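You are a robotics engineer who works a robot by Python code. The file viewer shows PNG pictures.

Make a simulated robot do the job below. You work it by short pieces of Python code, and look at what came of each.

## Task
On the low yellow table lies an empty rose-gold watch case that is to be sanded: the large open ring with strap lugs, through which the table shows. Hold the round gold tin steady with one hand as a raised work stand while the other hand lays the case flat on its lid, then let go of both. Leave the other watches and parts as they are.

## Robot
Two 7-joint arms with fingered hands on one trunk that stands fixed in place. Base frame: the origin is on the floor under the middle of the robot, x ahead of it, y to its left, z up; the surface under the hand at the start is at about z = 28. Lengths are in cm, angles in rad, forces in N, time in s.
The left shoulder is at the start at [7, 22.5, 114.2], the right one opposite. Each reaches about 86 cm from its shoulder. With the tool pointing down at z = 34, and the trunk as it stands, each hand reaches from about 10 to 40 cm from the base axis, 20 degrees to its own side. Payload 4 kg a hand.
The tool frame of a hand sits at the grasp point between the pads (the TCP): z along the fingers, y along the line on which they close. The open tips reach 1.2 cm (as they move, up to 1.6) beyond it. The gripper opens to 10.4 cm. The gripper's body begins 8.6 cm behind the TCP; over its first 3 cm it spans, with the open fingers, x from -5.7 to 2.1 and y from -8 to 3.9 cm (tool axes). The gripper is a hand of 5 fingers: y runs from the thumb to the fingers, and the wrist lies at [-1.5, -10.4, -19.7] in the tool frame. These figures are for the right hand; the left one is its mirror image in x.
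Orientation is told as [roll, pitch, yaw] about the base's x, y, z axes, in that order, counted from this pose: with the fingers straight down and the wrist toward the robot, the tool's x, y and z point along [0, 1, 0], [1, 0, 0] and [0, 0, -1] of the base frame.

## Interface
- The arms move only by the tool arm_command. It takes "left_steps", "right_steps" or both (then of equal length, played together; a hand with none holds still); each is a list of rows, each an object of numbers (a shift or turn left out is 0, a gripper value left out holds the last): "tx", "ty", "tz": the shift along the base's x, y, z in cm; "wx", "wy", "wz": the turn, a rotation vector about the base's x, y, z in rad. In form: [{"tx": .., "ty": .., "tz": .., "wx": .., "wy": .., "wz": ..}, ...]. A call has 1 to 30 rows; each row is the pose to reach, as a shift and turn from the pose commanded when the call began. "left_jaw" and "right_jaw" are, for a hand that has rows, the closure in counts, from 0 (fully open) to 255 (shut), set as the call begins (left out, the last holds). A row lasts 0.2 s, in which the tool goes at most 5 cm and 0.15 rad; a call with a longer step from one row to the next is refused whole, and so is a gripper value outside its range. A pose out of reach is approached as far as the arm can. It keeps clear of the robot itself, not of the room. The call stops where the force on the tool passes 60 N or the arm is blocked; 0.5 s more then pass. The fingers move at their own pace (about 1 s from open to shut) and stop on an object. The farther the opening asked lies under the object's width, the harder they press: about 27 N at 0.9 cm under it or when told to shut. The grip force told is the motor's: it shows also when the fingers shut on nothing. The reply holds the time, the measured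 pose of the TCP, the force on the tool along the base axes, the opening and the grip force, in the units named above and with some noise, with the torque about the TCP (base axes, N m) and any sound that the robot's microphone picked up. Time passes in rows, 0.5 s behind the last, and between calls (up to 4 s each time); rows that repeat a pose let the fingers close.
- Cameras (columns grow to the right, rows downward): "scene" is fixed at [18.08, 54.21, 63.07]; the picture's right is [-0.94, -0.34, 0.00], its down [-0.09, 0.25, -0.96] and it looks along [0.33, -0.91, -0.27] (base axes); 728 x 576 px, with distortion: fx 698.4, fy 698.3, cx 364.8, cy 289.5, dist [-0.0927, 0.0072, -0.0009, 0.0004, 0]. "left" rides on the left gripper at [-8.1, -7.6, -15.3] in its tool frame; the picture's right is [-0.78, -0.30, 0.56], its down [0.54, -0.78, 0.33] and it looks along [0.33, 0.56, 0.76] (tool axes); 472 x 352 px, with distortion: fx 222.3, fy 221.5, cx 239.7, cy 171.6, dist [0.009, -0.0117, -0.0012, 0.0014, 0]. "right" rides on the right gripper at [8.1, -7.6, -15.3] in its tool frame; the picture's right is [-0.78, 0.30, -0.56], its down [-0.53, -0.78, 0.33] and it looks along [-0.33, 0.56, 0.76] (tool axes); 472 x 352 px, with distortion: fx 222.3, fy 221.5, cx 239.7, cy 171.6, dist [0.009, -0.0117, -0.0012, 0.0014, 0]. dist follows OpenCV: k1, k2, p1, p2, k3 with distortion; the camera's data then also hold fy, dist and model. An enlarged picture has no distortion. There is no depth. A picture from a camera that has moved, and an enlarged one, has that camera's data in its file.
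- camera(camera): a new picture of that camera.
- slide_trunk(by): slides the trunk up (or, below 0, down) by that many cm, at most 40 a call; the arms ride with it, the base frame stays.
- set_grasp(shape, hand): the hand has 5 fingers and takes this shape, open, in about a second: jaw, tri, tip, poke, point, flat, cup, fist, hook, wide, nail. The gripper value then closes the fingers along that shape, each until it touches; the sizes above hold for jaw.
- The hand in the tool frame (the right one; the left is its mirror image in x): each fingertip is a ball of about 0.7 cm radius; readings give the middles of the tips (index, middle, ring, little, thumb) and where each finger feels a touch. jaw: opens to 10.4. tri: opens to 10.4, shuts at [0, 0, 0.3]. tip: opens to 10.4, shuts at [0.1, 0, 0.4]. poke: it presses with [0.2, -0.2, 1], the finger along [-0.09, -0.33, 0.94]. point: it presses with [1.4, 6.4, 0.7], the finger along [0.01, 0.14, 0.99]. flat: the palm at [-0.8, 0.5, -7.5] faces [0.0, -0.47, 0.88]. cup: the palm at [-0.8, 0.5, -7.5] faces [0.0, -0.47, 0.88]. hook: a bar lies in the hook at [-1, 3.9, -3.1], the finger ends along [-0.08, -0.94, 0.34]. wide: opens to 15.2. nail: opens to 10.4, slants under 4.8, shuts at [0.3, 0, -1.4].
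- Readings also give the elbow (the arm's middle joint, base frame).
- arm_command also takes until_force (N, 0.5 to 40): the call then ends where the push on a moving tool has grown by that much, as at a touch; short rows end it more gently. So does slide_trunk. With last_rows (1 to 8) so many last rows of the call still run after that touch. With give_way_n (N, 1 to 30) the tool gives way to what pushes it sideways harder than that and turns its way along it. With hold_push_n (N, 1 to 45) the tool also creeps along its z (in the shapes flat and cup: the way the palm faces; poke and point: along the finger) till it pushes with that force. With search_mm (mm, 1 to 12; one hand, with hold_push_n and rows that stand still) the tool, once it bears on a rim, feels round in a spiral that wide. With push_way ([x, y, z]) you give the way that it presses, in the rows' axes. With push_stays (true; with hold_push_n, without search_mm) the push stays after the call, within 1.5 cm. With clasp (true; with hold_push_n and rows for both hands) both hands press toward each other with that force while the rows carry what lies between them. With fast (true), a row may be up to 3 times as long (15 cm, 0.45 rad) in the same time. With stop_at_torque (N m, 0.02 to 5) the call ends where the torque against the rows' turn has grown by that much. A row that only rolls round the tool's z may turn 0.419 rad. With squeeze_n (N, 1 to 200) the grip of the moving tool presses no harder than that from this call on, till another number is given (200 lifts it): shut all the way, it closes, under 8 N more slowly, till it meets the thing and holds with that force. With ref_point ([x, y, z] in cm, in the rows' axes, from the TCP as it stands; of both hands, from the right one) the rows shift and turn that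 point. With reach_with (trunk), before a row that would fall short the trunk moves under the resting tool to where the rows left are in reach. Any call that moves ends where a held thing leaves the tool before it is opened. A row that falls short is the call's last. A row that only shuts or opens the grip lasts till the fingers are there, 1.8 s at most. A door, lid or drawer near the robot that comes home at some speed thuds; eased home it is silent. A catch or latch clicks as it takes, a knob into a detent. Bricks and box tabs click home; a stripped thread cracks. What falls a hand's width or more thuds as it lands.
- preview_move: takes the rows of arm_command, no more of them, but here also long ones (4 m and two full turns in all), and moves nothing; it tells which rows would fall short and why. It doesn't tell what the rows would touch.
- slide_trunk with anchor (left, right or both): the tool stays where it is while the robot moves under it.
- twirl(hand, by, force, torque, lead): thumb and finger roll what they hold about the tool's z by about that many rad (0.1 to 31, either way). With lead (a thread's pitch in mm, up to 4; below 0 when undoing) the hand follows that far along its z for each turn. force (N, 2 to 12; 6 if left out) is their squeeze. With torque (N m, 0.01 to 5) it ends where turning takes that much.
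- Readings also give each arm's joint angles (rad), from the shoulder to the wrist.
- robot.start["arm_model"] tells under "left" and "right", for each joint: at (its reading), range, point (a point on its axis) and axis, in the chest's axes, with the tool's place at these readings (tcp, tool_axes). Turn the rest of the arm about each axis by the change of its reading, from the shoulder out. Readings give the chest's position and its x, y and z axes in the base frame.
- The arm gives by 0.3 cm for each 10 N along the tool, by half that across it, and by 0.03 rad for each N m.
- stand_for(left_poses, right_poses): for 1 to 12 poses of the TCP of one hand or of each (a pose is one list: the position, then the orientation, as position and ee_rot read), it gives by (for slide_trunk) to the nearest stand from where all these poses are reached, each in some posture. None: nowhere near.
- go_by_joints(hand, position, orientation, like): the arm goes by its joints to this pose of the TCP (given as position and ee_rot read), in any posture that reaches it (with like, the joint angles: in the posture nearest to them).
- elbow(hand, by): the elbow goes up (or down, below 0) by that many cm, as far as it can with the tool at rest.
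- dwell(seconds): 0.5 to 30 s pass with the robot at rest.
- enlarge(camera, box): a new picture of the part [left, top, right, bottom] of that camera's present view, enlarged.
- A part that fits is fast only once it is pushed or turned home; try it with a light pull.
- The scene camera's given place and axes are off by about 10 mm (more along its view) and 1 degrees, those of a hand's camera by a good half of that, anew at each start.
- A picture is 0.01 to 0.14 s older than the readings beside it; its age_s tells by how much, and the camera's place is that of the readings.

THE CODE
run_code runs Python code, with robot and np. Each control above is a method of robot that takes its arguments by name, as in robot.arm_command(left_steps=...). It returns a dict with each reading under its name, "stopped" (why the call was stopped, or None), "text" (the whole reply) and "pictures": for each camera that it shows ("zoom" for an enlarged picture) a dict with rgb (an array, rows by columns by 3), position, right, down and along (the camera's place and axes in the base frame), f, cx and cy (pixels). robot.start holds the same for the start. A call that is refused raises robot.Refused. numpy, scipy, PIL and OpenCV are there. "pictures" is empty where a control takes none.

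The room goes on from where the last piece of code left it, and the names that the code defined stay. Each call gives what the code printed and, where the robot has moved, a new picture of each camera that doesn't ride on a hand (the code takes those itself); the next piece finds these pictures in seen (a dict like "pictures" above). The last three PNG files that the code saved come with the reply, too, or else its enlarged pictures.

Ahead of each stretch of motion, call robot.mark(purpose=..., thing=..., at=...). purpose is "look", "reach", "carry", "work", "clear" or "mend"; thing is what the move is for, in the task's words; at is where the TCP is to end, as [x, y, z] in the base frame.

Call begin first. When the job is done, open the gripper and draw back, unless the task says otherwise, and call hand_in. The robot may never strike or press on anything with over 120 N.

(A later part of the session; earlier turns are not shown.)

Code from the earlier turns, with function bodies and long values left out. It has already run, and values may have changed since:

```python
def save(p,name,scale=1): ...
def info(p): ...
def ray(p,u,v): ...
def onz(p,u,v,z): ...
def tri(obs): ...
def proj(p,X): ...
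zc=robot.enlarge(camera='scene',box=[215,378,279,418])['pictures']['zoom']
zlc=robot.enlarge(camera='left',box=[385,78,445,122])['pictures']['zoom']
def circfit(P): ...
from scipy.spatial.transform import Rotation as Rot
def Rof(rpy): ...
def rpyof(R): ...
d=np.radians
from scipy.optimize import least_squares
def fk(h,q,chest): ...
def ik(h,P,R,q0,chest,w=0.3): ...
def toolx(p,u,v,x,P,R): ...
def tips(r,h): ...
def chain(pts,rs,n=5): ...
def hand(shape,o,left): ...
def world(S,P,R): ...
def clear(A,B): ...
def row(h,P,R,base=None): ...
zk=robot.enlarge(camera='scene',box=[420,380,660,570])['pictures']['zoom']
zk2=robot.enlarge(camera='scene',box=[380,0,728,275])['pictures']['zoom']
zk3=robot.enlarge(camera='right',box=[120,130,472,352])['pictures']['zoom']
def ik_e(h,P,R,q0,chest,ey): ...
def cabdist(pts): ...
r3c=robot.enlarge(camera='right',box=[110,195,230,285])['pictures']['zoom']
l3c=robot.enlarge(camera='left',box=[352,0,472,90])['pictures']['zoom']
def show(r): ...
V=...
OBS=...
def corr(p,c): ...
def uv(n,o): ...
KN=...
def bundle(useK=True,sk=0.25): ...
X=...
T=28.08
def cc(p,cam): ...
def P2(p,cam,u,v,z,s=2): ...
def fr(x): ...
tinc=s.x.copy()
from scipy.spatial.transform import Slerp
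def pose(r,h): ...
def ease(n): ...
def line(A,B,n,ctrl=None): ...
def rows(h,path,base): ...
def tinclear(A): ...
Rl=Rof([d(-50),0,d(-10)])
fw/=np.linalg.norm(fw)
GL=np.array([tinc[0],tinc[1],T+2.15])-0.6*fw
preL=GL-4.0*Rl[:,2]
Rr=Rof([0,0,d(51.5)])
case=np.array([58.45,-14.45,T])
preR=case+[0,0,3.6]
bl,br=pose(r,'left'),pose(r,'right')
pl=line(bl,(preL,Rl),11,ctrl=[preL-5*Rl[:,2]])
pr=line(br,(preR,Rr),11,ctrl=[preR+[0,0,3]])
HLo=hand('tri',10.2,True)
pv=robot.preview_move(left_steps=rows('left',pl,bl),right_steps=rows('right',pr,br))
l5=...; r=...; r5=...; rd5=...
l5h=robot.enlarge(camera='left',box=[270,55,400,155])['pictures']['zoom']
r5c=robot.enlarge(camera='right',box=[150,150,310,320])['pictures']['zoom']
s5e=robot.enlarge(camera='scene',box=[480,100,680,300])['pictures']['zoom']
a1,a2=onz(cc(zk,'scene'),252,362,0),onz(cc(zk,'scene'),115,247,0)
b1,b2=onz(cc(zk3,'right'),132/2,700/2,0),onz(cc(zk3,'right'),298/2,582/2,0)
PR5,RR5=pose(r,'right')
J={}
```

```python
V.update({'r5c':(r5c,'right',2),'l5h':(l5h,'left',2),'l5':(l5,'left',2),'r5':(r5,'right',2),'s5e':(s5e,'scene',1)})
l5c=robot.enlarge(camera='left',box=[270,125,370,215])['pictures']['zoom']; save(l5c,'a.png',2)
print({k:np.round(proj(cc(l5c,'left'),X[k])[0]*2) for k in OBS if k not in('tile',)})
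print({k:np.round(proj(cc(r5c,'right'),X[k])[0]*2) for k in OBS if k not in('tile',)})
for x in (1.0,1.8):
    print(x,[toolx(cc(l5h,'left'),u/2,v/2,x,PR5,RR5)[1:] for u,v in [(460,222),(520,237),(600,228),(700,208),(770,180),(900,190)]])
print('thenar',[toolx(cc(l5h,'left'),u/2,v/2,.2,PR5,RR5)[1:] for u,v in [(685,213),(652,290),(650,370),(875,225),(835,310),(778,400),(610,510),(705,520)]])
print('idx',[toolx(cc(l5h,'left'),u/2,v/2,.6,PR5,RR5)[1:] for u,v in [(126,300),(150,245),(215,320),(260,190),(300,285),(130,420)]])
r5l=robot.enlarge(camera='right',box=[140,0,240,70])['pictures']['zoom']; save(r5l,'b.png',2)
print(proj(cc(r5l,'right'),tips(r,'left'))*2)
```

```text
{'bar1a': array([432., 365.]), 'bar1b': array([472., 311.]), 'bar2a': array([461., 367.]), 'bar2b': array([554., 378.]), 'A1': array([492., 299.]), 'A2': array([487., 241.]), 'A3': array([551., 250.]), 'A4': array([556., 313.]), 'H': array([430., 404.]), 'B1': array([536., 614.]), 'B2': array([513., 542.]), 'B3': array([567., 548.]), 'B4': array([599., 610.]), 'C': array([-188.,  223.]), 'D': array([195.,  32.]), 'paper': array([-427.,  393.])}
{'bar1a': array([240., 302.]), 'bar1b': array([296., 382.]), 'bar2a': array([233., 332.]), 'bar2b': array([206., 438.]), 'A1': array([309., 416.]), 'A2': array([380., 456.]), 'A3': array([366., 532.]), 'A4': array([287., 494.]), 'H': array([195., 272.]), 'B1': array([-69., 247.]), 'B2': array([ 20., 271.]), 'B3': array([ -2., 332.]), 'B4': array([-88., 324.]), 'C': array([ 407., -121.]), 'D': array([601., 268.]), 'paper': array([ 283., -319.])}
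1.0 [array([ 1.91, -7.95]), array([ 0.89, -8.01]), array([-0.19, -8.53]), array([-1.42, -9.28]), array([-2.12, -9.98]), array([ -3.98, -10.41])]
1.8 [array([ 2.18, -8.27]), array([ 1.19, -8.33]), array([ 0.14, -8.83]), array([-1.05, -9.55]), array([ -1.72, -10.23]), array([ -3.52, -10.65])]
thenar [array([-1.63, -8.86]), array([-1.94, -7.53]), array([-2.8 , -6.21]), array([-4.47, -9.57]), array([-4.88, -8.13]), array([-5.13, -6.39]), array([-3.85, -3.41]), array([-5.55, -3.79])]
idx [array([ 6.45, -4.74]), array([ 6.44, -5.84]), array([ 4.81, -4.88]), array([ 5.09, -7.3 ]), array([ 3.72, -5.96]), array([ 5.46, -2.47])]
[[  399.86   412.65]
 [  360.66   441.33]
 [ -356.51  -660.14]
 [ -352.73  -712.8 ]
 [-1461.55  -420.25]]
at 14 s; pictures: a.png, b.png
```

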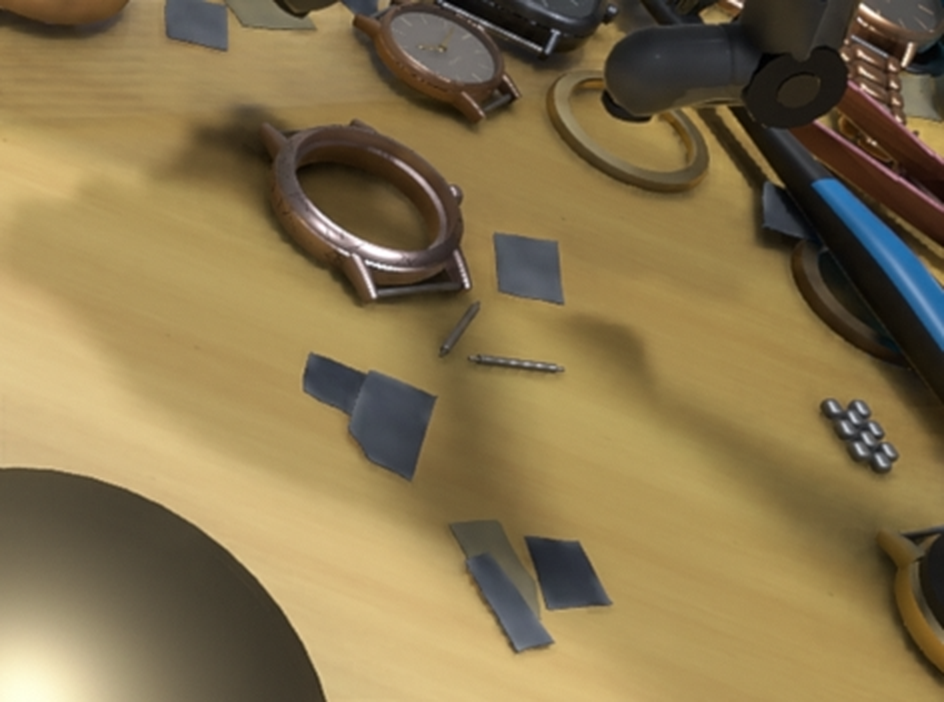

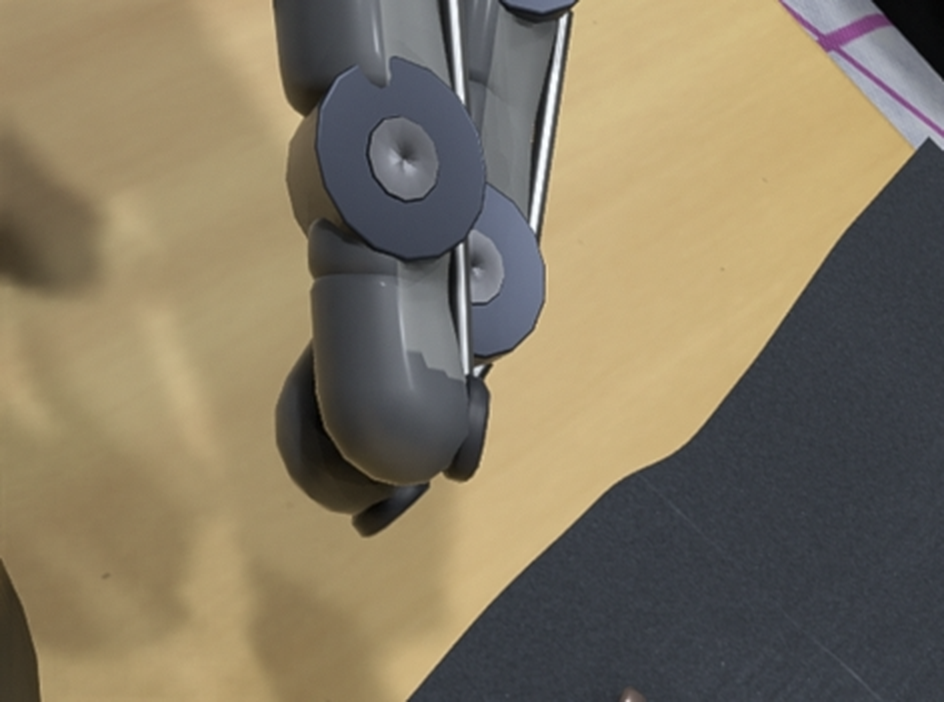

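```python
V.update({'l5c':(l5c,'left',2),'r5l':(r5l,'right',2)})
for k,o in {'bar1a':(442,356),'bar1b':(478,302),'bar2a':(468,358),'bar2b':(564,369),'A1':(499,291),'A2':(494,233),'A3':(558,241),'A4':(565,304),'H':(438,396),'B1':(543,609),'B2':(525,536),'B3':(578,541),'B4':(612,604),'D':(197,24)}.items(): OBS[k]['l5c']=o
for k,o in {'bar1a':(233,306),'bar1b':(290,386),'bar2a':(225,337),'bar2b':(199,442),'A1':(302,421),'A2':(374,461),'A3':(360,537),'A4':(281,499),'H':(188,275)}.items(): OBS[k]['r5c']=o
OBS['C']['r5']=(426,242);OBS['paper']['r5']=(364,147)
tl,tr=tips(rd5,'left'),tips(rd5,'right')
KN+= [('r5l',tl[0],(392,410)),('r5l',tl[1],(350,440)),('l5h',tr[0],(226,468)),('l5h',tr[4],(525,553)),('r5c',tr[0],(568,135)),('r5c',tr[4],(468,450))]
for useK in (False,True):
    C,X2,sd=bundle(useK,0.2);print({k:v for k,v in X2.items() if k in('A1','A3','H','B1','C','D','paper','tile')},sd[4])
X.update(X2)
s=least_squares(fr,[50.4,-1,31.1,3.45]);tinc=s.x.copy();print('tin',tinc)
T=np.mean([X[k][2] for k in('A1','A2','A3','A4','B1','B2','B3','B4')])-0.04;print('T',T)
for k,o in {'n1':[(zc,'scene',452,368,1),(r3c,'right',612,263,2),(r5c,'right',302,259,2),(l3c,'left',465,332,2),(l5c,'left',367,296,2)],
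 'n2':[(zc,'scene',583,292,1),(r3c,'right',615,423,2),(r5c,'right',305,370,2),(l3c,'left',621,244,2),(l5c,'left',465,284,2)],
 'f1':[(zc,'scene',112,275,1),(r3c,'right',882,252,2),(r5c,'right',487,258,2),(l5c,'left',267,131,2)],
 'f2':[(zlc,'left',390,181,2),(r3c,'right',892,397,2),(r5c,'right',495,356,2)]}.items():
    X[k],e=tri([(cc(p,c),(u+.5)/s-.5,(v+.5)/s-.5) for p,c,u,v,s in o]);print(k,X[k],e)
cen=(X['n1']+X['n2']+X['f1']+X['f2'])/4;print(cen)
print('r5c only',np.mean([P2(r5c,'right',u,v,cen[2]) for u,v in[(302,259),(305,370),(487,258),(495,356)]],0))
for nm,o in {'itip':((226,468),(568,135)),'ttip':((525,553),(468,450)),'tIP':((660,572),(416,590)),'mDIP':((405,421),(604,243)),'iDIP':((160,432),(583,47))}.items():
    Xp,e=tri([(cc(l5h,'left'),o[0][0]/2,o[0][1]/2),(cc(r5c,'right'),o[1][0]/2,o[1][1]/2)]);print('tri',nm,RR5.T@(Xp-PR5),e)
for nm,(u,v,x) in {'iPIP':(160,314,1.1),'iMCP':(415,172,1.0),'mPIP':(256,378,-.3),'tMCP':(710,392,.1),'tCMC':(810,205,.1),'palm1':(520,237,1.3),'palm2':(600,228,1.3),'palm3':(700,208,1.3)}.items():
    print(nm,toolx(cc(l5h,'left'),u/2,v/2,x,PR5,RR5))
```

```text
rms 0.808168374760068 max 2.576843642644916
left [ 0.26 -0.15 -1.29] [ 0.15 -0.45  0.06] sd [0.05 0.1  0.04]
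right [ 0.99 -0.2   0.6 ] [0.72 0.05 0.01] sd [0.05 0.04 0.07]
scene [ 0.43 -1.05  0.23] [ 0.02 -0.49 -0.4 ] sd [0.35 0.4  0.39]
{'A1': array([ 55.93, -16.07,  28.4 ]), 'A3': array([ 56.67, -18.5 ,  28.37]), 'H': array([ 54.18, -12.84,  28.4 ]), 'B1': array([ 49.87, -11.63,  28.36]), 'C': array([61.32, -3.37, 28.54]), 'D': array([ 64.45, -14.52,  28.37]), 'paper': array([58.81,  2.25, 28.68]), 'tile': array([40.74, 24.78,  0.51])} [0.04 0.05 0.07]
rms 0.86441423095785 max 2.833657669933916
left [ 0.18  0.06 -1.23] [ 0.32 -0.36  0.12] sd [0.04 0.08 0.04]
right [ 0.84 -0.14  0.79] [0.66 0.04 0.07] sd [0.04 0.03 0.06]
scene [ 0.04 -0.45 -0.09] [ 0.36 -0.16 -0.4 ] sd [0.21 0.25 0.27]
{'A1': array([ 55.86, -16.05,  28.27]), 'A3': array([ 56.58, -18.48,  28.28]), 'H': array([ 54.13, -12.82,  28.25]), 'B1': array([ 49.83, -11.61,  28.18]), 'C': array([61.32, -3.36, 28.32]), 'D': array([ 64.39, -14.51,  28.27]), 'paper': array([58.84,  2.29, 28.4 ]), 'tile': array([40.76, 24.92,  0.13])} [0.04 0.04 0.06]
tin [50.38 -0.9  31.3   3.46]
T 28.191161409310332
n1 [ 56.43 -12.91  28.45] [0.06, 0.03, 0.09, 0.02, 0.09]
n2 [ 56.02 -15.11  28.5 ] [0.04, 0.03, 0.08, 0.0, 0.09]
f1 [ 60.92 -13.67  28.49] [0.01, 0.04, 0.06, 0.0]
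f2 [ 60.54 -15.88  28.46] [0.04, 0.04, 0.08]
[ 58.48 -14.39  28.48]
r5c only [ 58.39 -14.4   28.48]
tri itip [-0.02  3.25 -1.57] [0.06, 0.06]
tri ttip [-0.02 -3.09 -1.71] [0.09, 0.09]
tri tIP [ 0.58 -5.31 -2.57] [0.07, 0.07]
tri mDIP [-0.3   0.45 -3.48] [0.09, 0.09]
tri iDIP [ 0.57  4.89 -2.19] [0.11, 0.11]
iPIP [ 1.1   6.01 -4.86]
iMCP [ 1.    3.11 -8.44]
mPIP [-0.3   3.52 -3.5 ]
tMCP [ 0.1  -3.97 -6.07]
tCMC [ 0.1  -3.31 -9.51]
palm1 [ 1.3   1.11 -8.09]
palm2 [ 1.3   0.03 -8.61]
palm3 [ 1.3  -1.19 -9.36]
at 14 s; pictures: none, as the robot has not moved
```

```python
def hand2(shape,o,left):
    h=o/2+0.7;S=[]
    if shape=='nail':
        k=h-3.15
        S+=chain([(.1,-h,-1.4),(0,-5.35-k*.9,-2.45),(0,-4-k*.4,-5.9),(0,-3.5,-7.8),(0,-3.2,-9.4)],[.75,1.05,1.15,1.5,1.5])
        S+=chain([(.1,h,-1.35),(.2,4.8+k*.9,-2.15),(.5,5.85+k*.5,-4.7),(1.0,3.05,-8.3)],[.7,.9,.95,1.1],8)
        S+=chain([(-.9,-.35,-4.7),(-1,.45,-3.3),(-1.1,3.5,-3.4),(-1,3,-8.3)],[.7,.9,.95,1.1])
    else:
        S+=chain([(0,-h,.25),(0,-h-.5,-2.2),(0,-3.9,-5.7),(0,-3.4,-7.8),(0,-3.2,-9.4)],[.75,1.05,1.15,1.5,1.5])
        S+=chain([(.7,h,.3),(.8,h+.5,-1.6),(.9,h*.6+2.1,-4.1),(1.0,3.05,-8.3)],[.7,.9,.95,1.1],8)
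        S+=chain([(-1,h,.3),(-1,h+1.2,-1.4),(-1.1,h*.6+3.1,-4.3),(-1,3,-8.3)],[.7,.9,.95,1.1])
    S+=chain([(-2.5,-.75,-5.4),(-2.7,-.2,-3.9),(-2.9,2.8,-3.7),(-2.9,2.6,-8.3)],[.7,.9,.95,1.1])
    S+=chain([(-3.6,-.8,-6.2),(-4.1,-.4,-4.9),(-4.6,1.9,-4.7),(-4.7,2.0,-8.3)],[.7,.85,.9,1.1])
    for x in (1.0,-0.5,-2,-4.2): S+=chain([(x,2.2,-9),(x*.7-.2,-2.5,-11.6),(x*.6-.5,-4.5,-13.2)],[1.3,1.7,2.1],6)
    S+=chain([(-1.5,-5.5,-14),(-1.5,-10.4,-19.7)],[3.8,4.5])
    S+=chain([(8.1,-7.6,-15.3),(8.7,-8.6,-16.7),(2,-8,-17)],[2.5,2.5,1.2])
    S=np.array(S)
    if left:S[:,0]*=-1
    return S
HL=hand2('tri',6.7,True);HRn=hand2('nail',4.9,False)
def leftpose(roll,yl,off,hl):
    Rl=Rof([d(roll),0,d(yl)]);fw=Rl[:,2]*[1,1,0];fw/=np.linalg.norm(fw)
    return np.array([tinc[0],tinc[1],T+hl])-off*fw,Rl,fw
for roll,off,hl in ((-50,.6,2.15),(-50,1.2,2.15),(-53,1.2,2.25),(-53,1.5,2.25)):
    G,Rl_,fw=leftpose(roll,-10,off,hl);A=world(HL,G,Rl_)
    print(roll,off,'low',round((A[:,2]-A[:,3]).min()-T,2))
    for yr in (60,70,80,90,100):
        Rp=Rof([0,0,d(yr)]);P=np.array([tinc[0],tinc[1],tinc[2]-.5])+0.2*fw
        print('  ',yr,[(clear(A,world(HRn,P+[0,0,z]+fw*s_,Rp))[0].item()) for z,s_ in ((0,0),(1,0),(2,0),(3,0),(4,0),(1,.3),(2,1),(3,2),(4,3))],clear(A,world(HRn,P,Rp))[1:])
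```

```text
-50 0.6 low 0.49
   60 [-0.2, -0.7, -0.6, -0.2, 0.2, -0.4, 0.3, 1.5, 2.6] (np.int64(89), np.int64(35))
   70 [-0.1, -0.4, -0.5, -0.1, 0.2, -0.1, 0.5, 1.6, 2.9] (np.int64(34), np.int64(68))
   80 [-0.1, 0.0, -0.1, 0.1, 0.5, 0.3, 0.8, 1.9, 3.2] (np.int64(37), np.int64(68))
   90 [-0.3, 0.0, 0.4, 0.5, 0.9, 0.2, 1.0, 2.1, 3.3] (np.int64(14), np.int64(35))
   100 [-0.8, -0.4, 0.0, 0.4, 0.8, -0.2, 0.7, 1.9, 3.1] (np.int64(13), np.int64(35))
-50 1.2 low 0.49
   60 [0.0, -0.1, -0.1, 0.3, 0.7, 0.2, 0.9, 1.9, 3.0] (np.int64(41), np.int64(35))
   70 [0.2, 0.1, 0.1, 0.4, 0.8, 0.4, 1.0, 2.2, 3.3] (np.int64(33), np.int64(68))
   80 [0.3, 0.6, 0.4, 0.6, 1.0, 0.8, 1.4, 2.5, 3.7] (np.int64(34), np.int64(68))
   90 [0.1, 0.3, 0.7, 1.1, 1.4, 0.5, 1.4, 2.6, 3.7] (np.int64(13), np.int64(35))
   100 [-0.4, 0.0, 0.4, 0.8, 1.3, 0.2, 1.1, 2.3, 3.5] (np.int64(12), np.int64(35))
-53 1.2 low 0.5
   60 [0.1, 0.2, 0.3, 0.7, 1.1, 0.4, 1.1, 2.1, 3.2] (np.int64(41), np.int64(35))
   70 [0.3, 0.4, 0.5, 0.8, 1.2, 0.7, 1.4, 2.5, 3.5] (np.int64(33), np.int64(68))
   80 [0.3, 0.8, 0.8, 1.1, 1.4, 1.0, 1.7, 2.9, 4.1] (np.int64(34), np.int64(68))
   90 [0.3, 0.6, 1.0, 1.4, 1.8, 0.8, 1.7, 2.7, 3.9] (np.int64(13), np.int64(35))
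   100 [-0.1, 0.3, 0.7, 1.1, 1.6, 0.5, 1.3, 2.4, 3.7] (np.int64(12), np.int64(35))
-53 1.5 low 0.5
   60 [0.2, 0.4, 0.6, 1.0, 1.4, 0.6, 1.3, 2.3, 3.4] (np.int64(41), np.int64(35))
   70 [0.5, 0.7, 0.7, 1.1, 1.5, 1.0, 1.7, 2.7, 3.7] (np.int64(32), np.int64(68))
   80 [0.5, 1.0, 1.1, 1.3, 1.7, 1.2, 2.0, 3.1, 4.2] (np.int64(33), np.int64(68))
   90 [0.4, 0.8, 1.2, 1.6, 2.0, 1.0, 1.9, 2.9, 4.1] (np.int64(13), np.int64(35))
   100 [0.1, 0.5, 0.9, 1.3, 1.8, 0.6, 1.4, 2.6, 3.9] (np.int64(11), np.int64(34))
at 14 s; pictures: none, as the robot has not moved
```

```python
T=28.15
GL,Rl,fw=leftpose(-53,-10,1.3,2.22);print(GL)
bl=pose(r,'left')
pl=line(bl,(GL,Rl),6)
print([(round(tinclear(world(hand2('tri',9,True),P,R)),1)) for P,R in pl])
robot.mark(purpose='reach',thing='round gold tin',at=[float(x) for x in GL])
r=robot.arm_command(left_steps=rows('left',pl,bl),left_jaw=36,until_force=5);show(r);print(r['left_fingertips'],tips(r,'left'))
l6=robot.camera(camera='left')['pictures']['left']; save(l6,'l6.png',2)
r6=robot.enlarge(camera='right',box=[0,0,220,165])['pictures']['zoom']; save(r6,'r6.png',2)
```

```text
[50.61  0.38 30.37]
[np.float64(2.1), np.float64(1.8), np.float64(1.4), np.float64(1.2), np.float64(1.1), np.float64(1.1)]
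stopped None; time_s 15.6; left_position [50.72, 0.53, 30.42]; left_ee_rot [-0.927, 0.002, -0.178]; left_force [-0.7, -0.9, -0.1]; left_opening 9.03; left_grip_force 0.2; left_elbow [15.09, 28.09, 49.94]; right_position [58.42, -14.56, 31.44]; right_ee_rot [0.005, -0.001, 0.908]; right_force [0.7, 0.1, -1.0]; right_opening 4.94; right_grip_force 0.0; right_elbow [22.68, -29.55, 53.13]; chest position [0.1, 0.02, 81.24]; 
[[-0.8, 5.21, 0.43], [0.97, 5.21, 0.42], [2.54, -0.74, -5.47], [3.74, -0.89, -6.18], [-0.03, -5.31, 0.27]] [[55.7  -1.2  30.79]
 [55.89 -0.15 29.38]
 [51.04  6.47 31.67]
 [51.12  7.76 31.14]
 [45.45  1.24 30.29]]
at 16 s; pictures: scene, l6.png, r6.png
```

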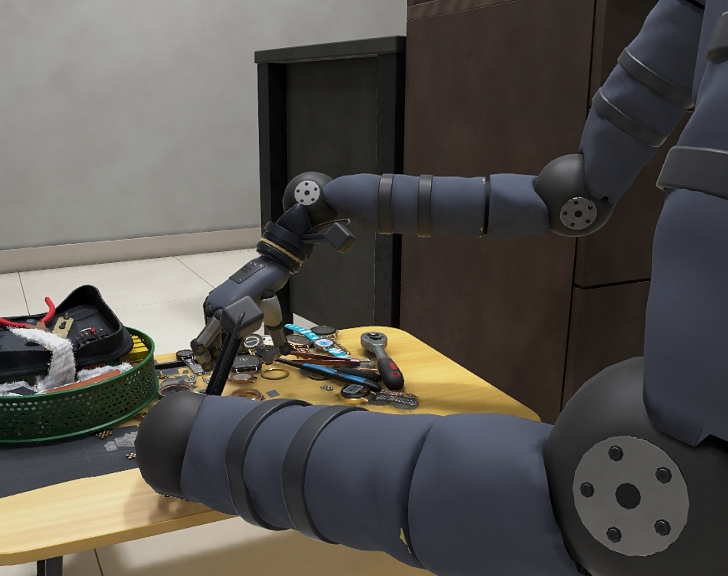

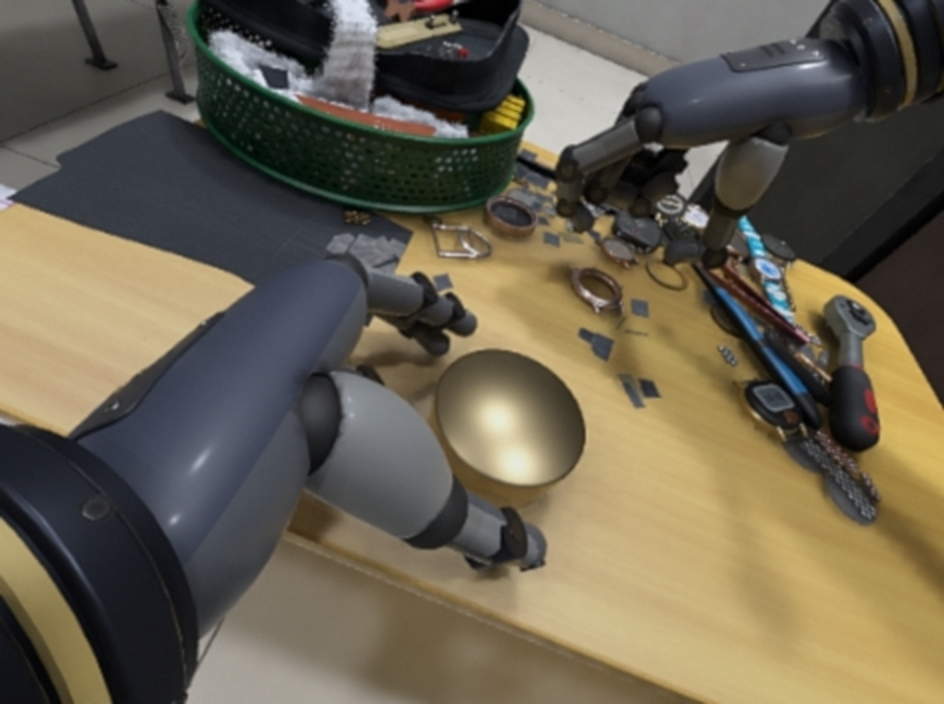

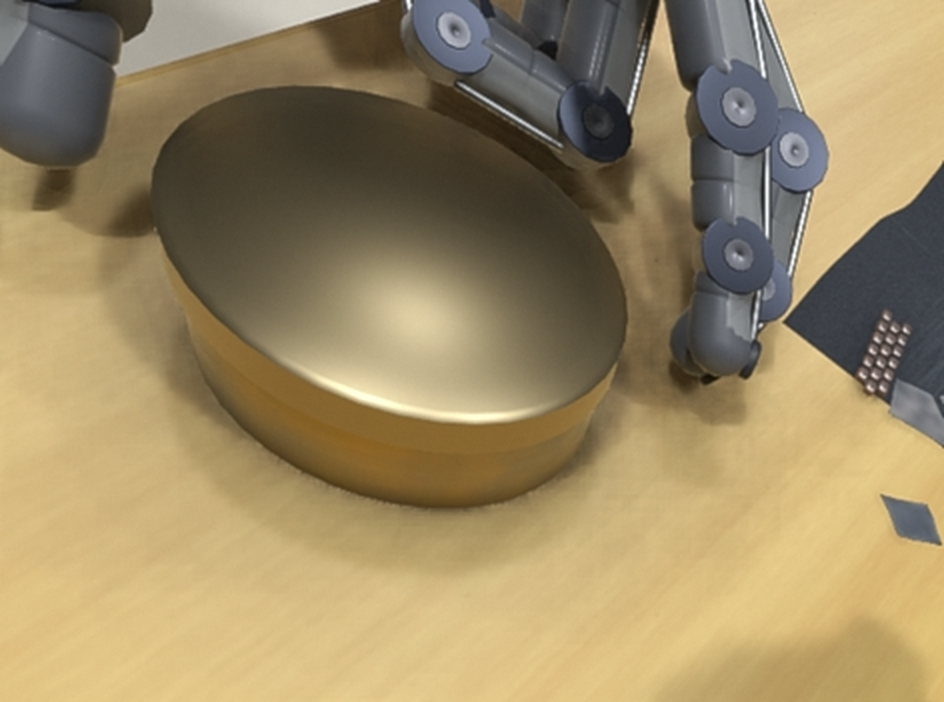

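```python
robot.mark(purpose='work',thing='round gold tin (hold steady)',at=[float(x) for x in GL])
st=dict(tx=-0.08,ty=-0.2,tz=-0.05)
r=robot.arm_command(left_steps=[st]*6,left_jaw=255,squeeze_n=7);print(r['text']);print(tips(r,'left'))
l7=robot.camera(camera='left')['pictures']['left']; save(l7,'l7.png',2)
r7=robot.enlarge(camera='right',box=[0,0,220,165])['pictures']['zoom']; save(r7,'r7.png',2)
```

```text
time_s: 17.3
left_position: [50.66, 0.3, 30.35]
left_ee_rot: [-0.927, 0.002, -0.178]
left_force: [0.2, -0.2, 0.3]
left_mean force: [-0.04, -0.03, 0.02]
left_torque: [0.02, 0.05, -0.01]
left_opening: 6.31
left_grip_force: 7.2
left_shape: tri
left_fingertips: [[-0.79, 4.05, 0.36], [0.94, 3.61, 0.39], [2.54, -0.76, -5.7], [3.56, -0.83, -6.37], [0.03, -4.04, 0.37]]
left_touch: [[-0.92, 3.41, 0.48], [0.7, 2.99, 0.64], -, -, [-0.08, -3.38, 0.45]]
left_joint angles: [0.204, 0.218, -0.469, 1.251, 1.314, -0.644, -0.103]
left_elbow: [15.53, 28.93, 49.93]
right_position: [58.42, -14.57, 31.44]
right_ee_rot: [0.005, -0.001, 0.908]
right_force: [-0.5, -0.1, 0.2]
right_mean force: [0.1, -0.07, 0.04]
right_torque: [0.01, 0.01, 0.01]
right_opening: 4.94
right_grip_force: 0.1
right_shape: nail
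right_fingertips: [[0.13, 3.1, -1.27], [-0.91, -0.34, -4.65], [-2.53, -0.67, -5.47], [-3.69, -0.8, -6.2], [0.15, -3.25, -1.36]]
right_joint angles: [0.452, 0.229, -0.323, 1.197, 0.794, -1.101, -0.808]
right_elbow: [22.68, -29.55, 53.13]
left joints allow a turn about the tool's z of: [1.047, -2.443]
trunk travel left (down, up): [-30.7, 63.3]
chest position: [0.1, 0.02, 81.16]
chest axes: [[1.0, 0.0, -0.0002], [0.0, 1.0, 0.0], [0.0002, 0.0, 1.0]]
[[54.51 -1.17 30.76]
 [54.26 -0.09 29.36]
 [50.99  6.42 31.74]
 [51.13  7.56 31.33]
 [46.63  0.74 30.11]]
at 17 s; pictures: scene, l7.png, r7.png
```

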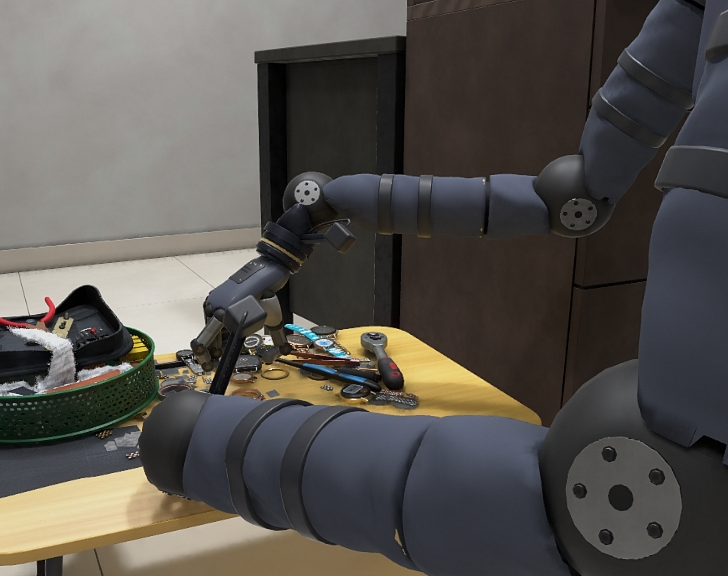

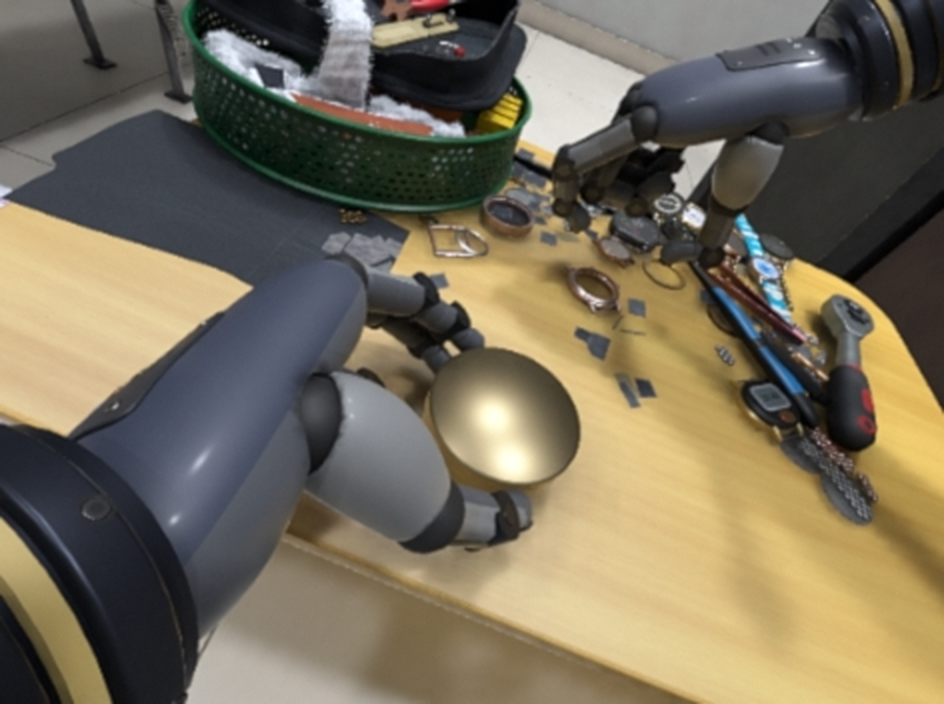

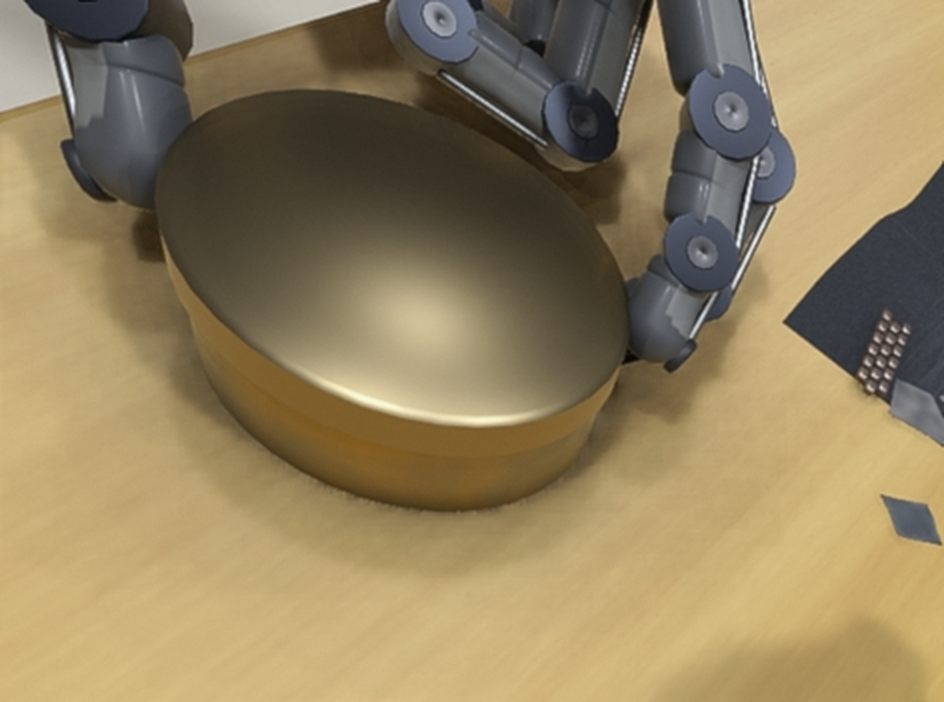

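```python
rdL=r
br=pose(r,'right');Rr=Rof([0,0,d(51.7)])
robot.mark(purpose='reach',thing='rose-gold watch case',at=[58.45,-14.44,27.6])
pr=line(br,(np.array([58.45,-14.44,28.7]),Rr),3)
r=robot.arm_command(right_steps=rows('right',pr,br));show(r);print(tips(r,'right'))
r8=robot.enlarge(camera='right',box=[165,160,305,290])['pictures']['zoom']; save(r8,'r8.png',2)
l8=robot.enlarge(camera='left',box=[260,90,380,180])['pictures']['zoom']; save(l8,'l8.png',2)
print(proj(cc(r8,'right'),tips(r,'right')[[0,4]])*2,proj(cc(r8,'right'),np.array([X[k] for k in('n1','n2','f1','f2')]))*2)
```

```text
stopped None; time_s 18.5; left_position [50.66, 0.3, 30.35]; left_ee_rot [-0.927, 0.002, -0.176]; left_force [-0.2, 0.6, 0.2]; left_opening 6.13; left_grip_force 6.8; left_elbow [15.53, 28.93, 49.93]; right_position [58.48, -14.37, 28.62]; right_ee_rot [0.004, 0.0, 0.898]; right_force [-0.7, 0.4, -0.4]; right_opening 4.94; right_grip_force 0.1; right_elbow [22.95, -28.41, 52.99]; chest position [0.1, 0.02, 81.16]; 
[[ 60.31 -11.87  29.89]
 [ 58.99 -15.21  33.27]
 [ 60.06 -16.48  34.08]
 [ 60.89 -17.31  34.81]
 [ 56.34 -16.82  29.98]]
[[548.71 118.99]
 [413.29 524.38]] [[298.95 244.25]
 [308.61 406.88]
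 [556.63 246.74]
 [574.24 388.33]]
at 18 s; pictures: scene, r8.png, l8.png
```

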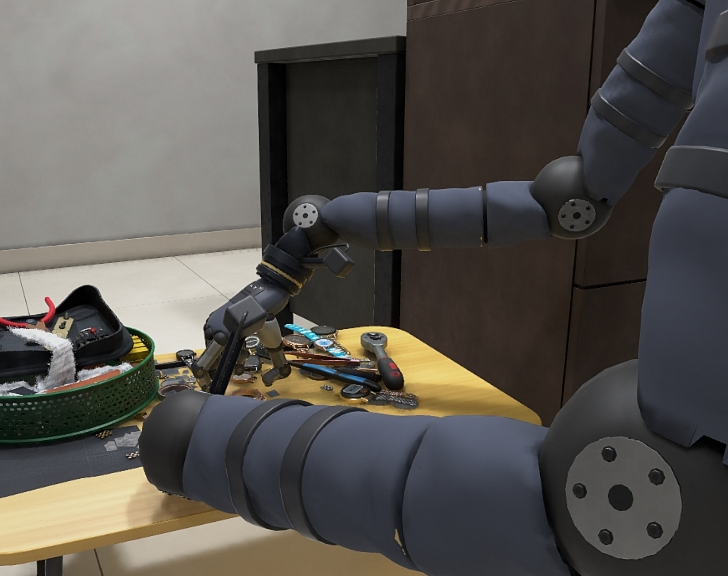

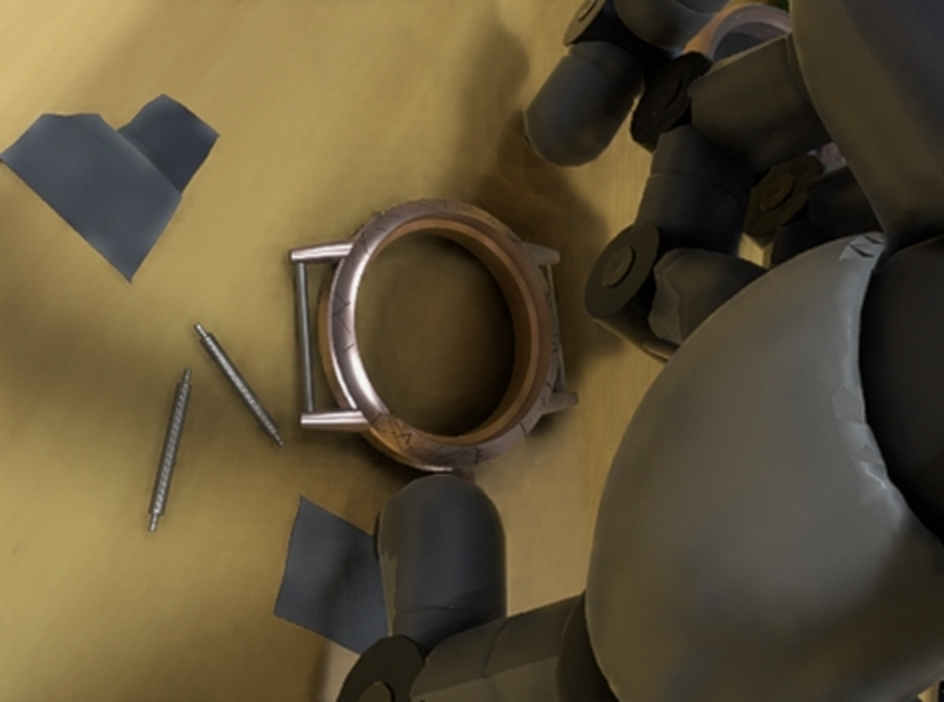

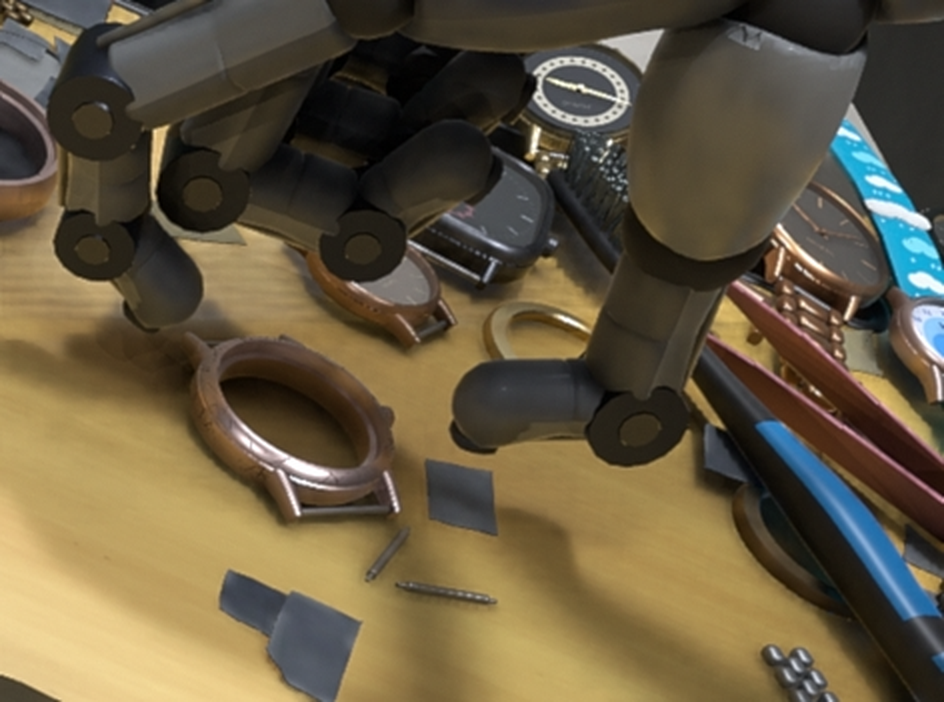

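```python
print(r['left_fingertips'],r['left_touch'])
def T2(a,b): return tri([(cc(l8,'left'),(a[0]+.5)/2-.5,(a[1]+.5)/2-.5),(cc(r8,'right'),(b[0]+.5)/2-.5,(b[1]+.5)/2-.5)])
it=T2((163,288),(573,120));tt=T2((497,403),(442,535));print(it,tt,(it[0]+tt[0])/2)
lg=[T2((292,514),(294,256)),T2((394,508),(305,420)),T2((190,341),(555,257))];print(lg,(lg[1][0]+lg[2][0])/2)
r9=robot.enlarge(camera='right',box=[0,0,220,165])['pictures']['zoom']; save(r9,'r9.png',2)
l9=robot.camera(camera='left')['pictures']['left']; save(l9,'l9.png',2)
l9t=robot.enlarge(camera='left',box=[175,150,335,290])['pictures']['zoom']; save(l9t,'l9t.png',2)
```

```text
[[-0.78, 3.96, 0.42], [0.84, 3.56, 0.41], [2.5, -0.61, -6.43], [3.74, -0.58, -7.03], [0.03, -4.04, 0.37]] [[-0.89, 3.33, 0.5], [0.67, 2.99, 0.63], None, None, [-0.16, -3.37, 0.41]]
(array([ 60.78, -11.93,  29.95]), [0.04, 0.04]) (array([ 56.67, -17.03,  30.09]), [0.04, 0.04]) [ 58.73 -14.48  30.02]
[(array([ 56.54, -12.99,  28.14]), [0.07, 0.07]), (array([ 56.14, -15.25,  28.2 ]), [0.07, 0.07]), (array([ 61.08, -13.78,  28.19]), [0.0, 0.0])] [ 58.61 -14.52  28.19]
at 18 s; pictures: r9.png, l9.png, l9t.png
```

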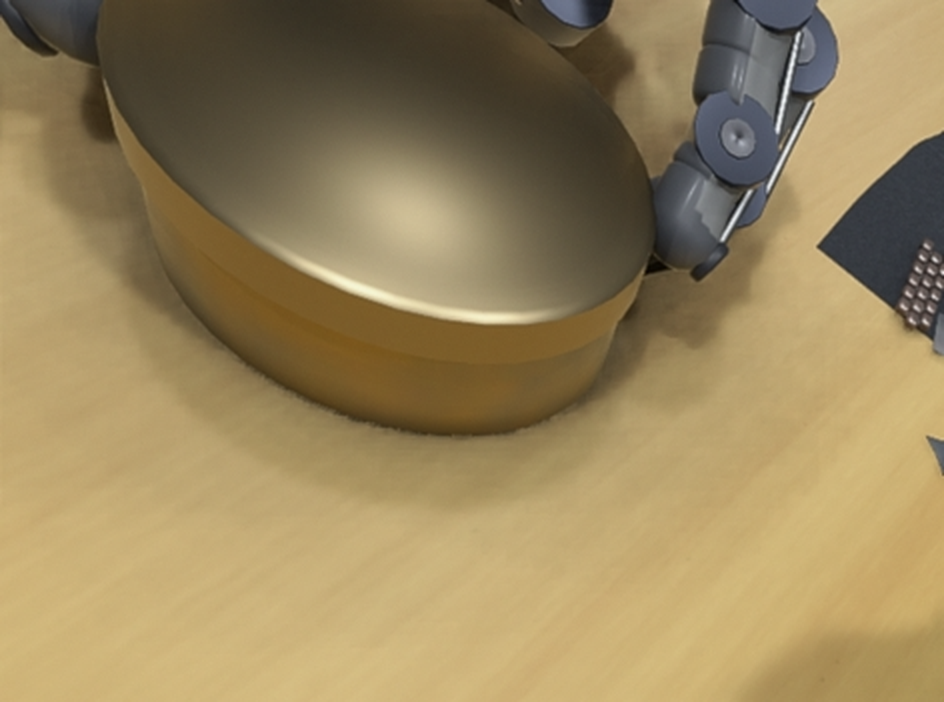

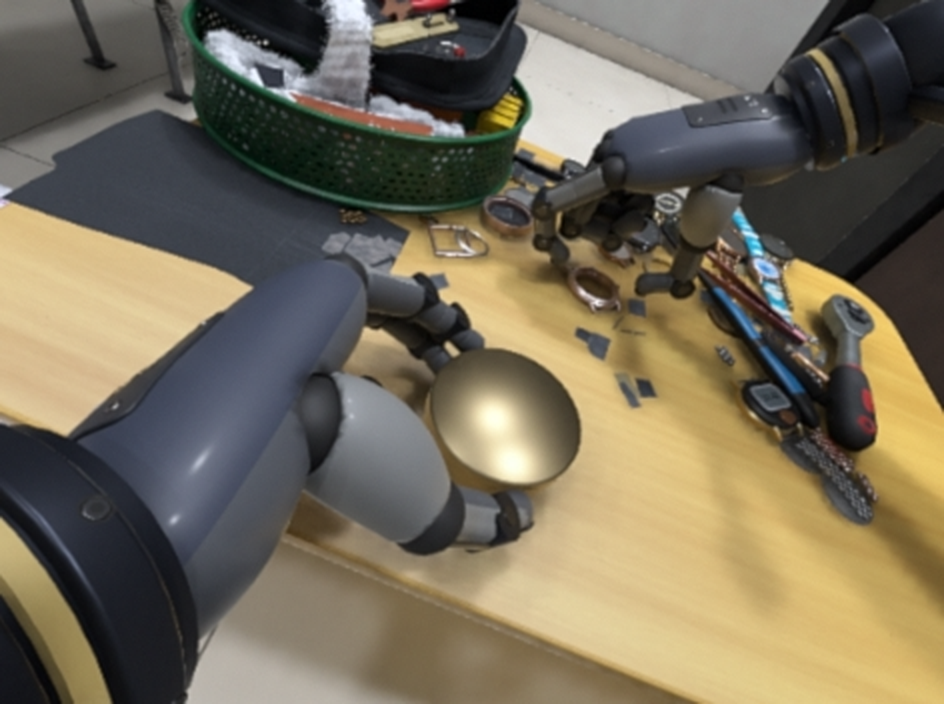

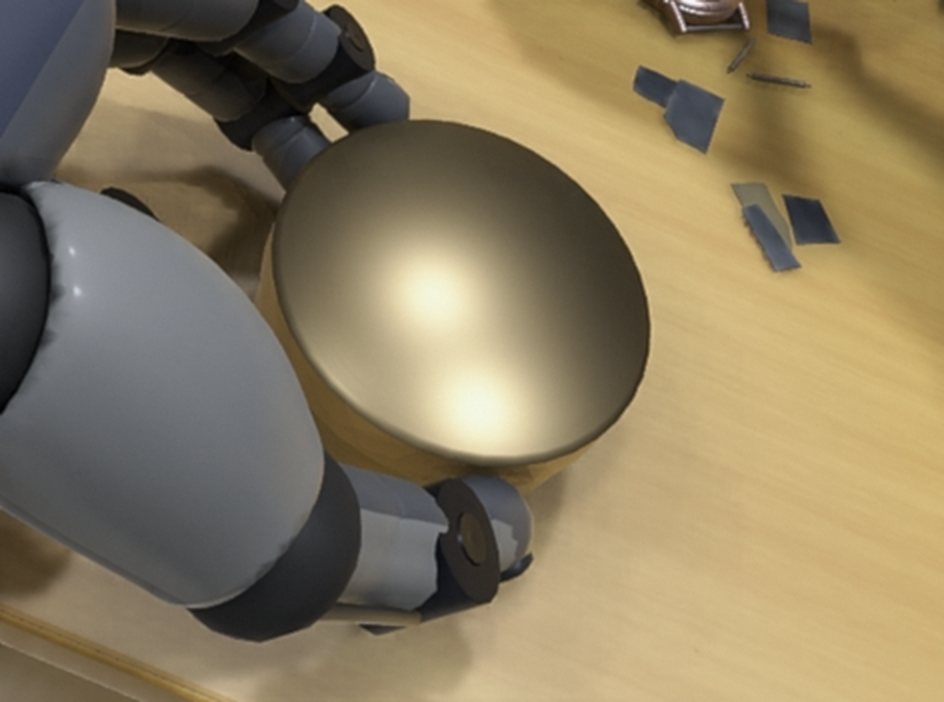

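```python
r=robot.arm_command(right_steps=[dict(tx=-0.02,ty=-0.03,tz=z) for z in (-0.45,-0.8,-1.0,-1.15,-1.3,-1.45,-1.6,-1.75)],until_force=2.5);print(r['text']);print(tips(r,'right'))
r10=robot.enlarge(camera='right',box=[165,160,305,290])['pictures']['zoom']; save(r10,'r10.png',2)
l10=robot.enlarge(camera='left',box=[260,100,360,175])['pictures']['zoom']; save(l10,'l10.png',2)
```

```text
time_s: 20.5
left_position: [50.66, 0.3, 30.35]
left_ee_rot: [-0.927, 0.002, -0.176]
left_force: [-0.3, -0.5, 0.4]
left_torque: [0.01, 0.0, 0.01]
left_opening: 6.13
left_grip_force: 7.0
left_shape: tri
left_fingertips: [[-0.9, 3.92, 0.43], [0.84, 3.56, 0.41], [2.53, -0.52, -6.38], [3.73, -0.57, -7.12], [0.03, -4.04, 0.37]]
left_touch: [[-0.88, 3.39, 0.51], [0.66, 3.01, 0.61], -, -, [-0.09, -3.43, 0.41]]
left_joint angles: [0.202, 0.218, -0.471, 1.253, 1.312, -0.644, -0.099]
left_elbow: [15.18, 28.65, 49.49]
right_position: [58.41, -14.29, 27.56]
right_ee_rot: [0.004, 0.0, 0.898]
right_force: [0.2, -0.5, 2.1]
right_torque: [0.02, -0.02, 0.01]
right_opening: 4.91
right_grip_force: 0.1
right_shape: nail
right_fingertips: [[0.13, 3.13, -1.34], [-0.91, -0.34, -4.65], [-2.53, -0.67, -5.47], [-3.69, -0.8, -6.2], [0.04, -3.24, -1.47]]
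right_touch: [[0.41, 2.96, -0.46], -, -, -, [-0.3, -2.97, -0.6]]
right_joint angles: [0.469, 0.23, -0.389, 1.058, 0.857, -0.97, -0.864]
right_elbow: [23.55, -29.35, 53.24]
right joints allow a turn about the tool's z of: [1.222, -0.698]
trunk travel left (down, up): [-30.6, 63.4]
chest position: [0.0, 0.01, 81.23]
chest axes: [[1.0, 0.0, -0.0001], [0.0, 1.0, 0.0], [0.0001, 0.0, 1.0]]
stopped in row 8 (right hand): the force on the tool changed by as much as was asked; the commanded pose now lies on the row's line, as far along as the tool got
[[ 60.26 -11.76  28.9 ]
 [ 58.92 -15.13  32.21]
 [ 59.99 -16.4   33.02]
 [ 60.82 -17.23  33.75]
 [ 56.36 -16.8   29.03]]
at 20 s; pictures: scene, r10.png, l10.png
```

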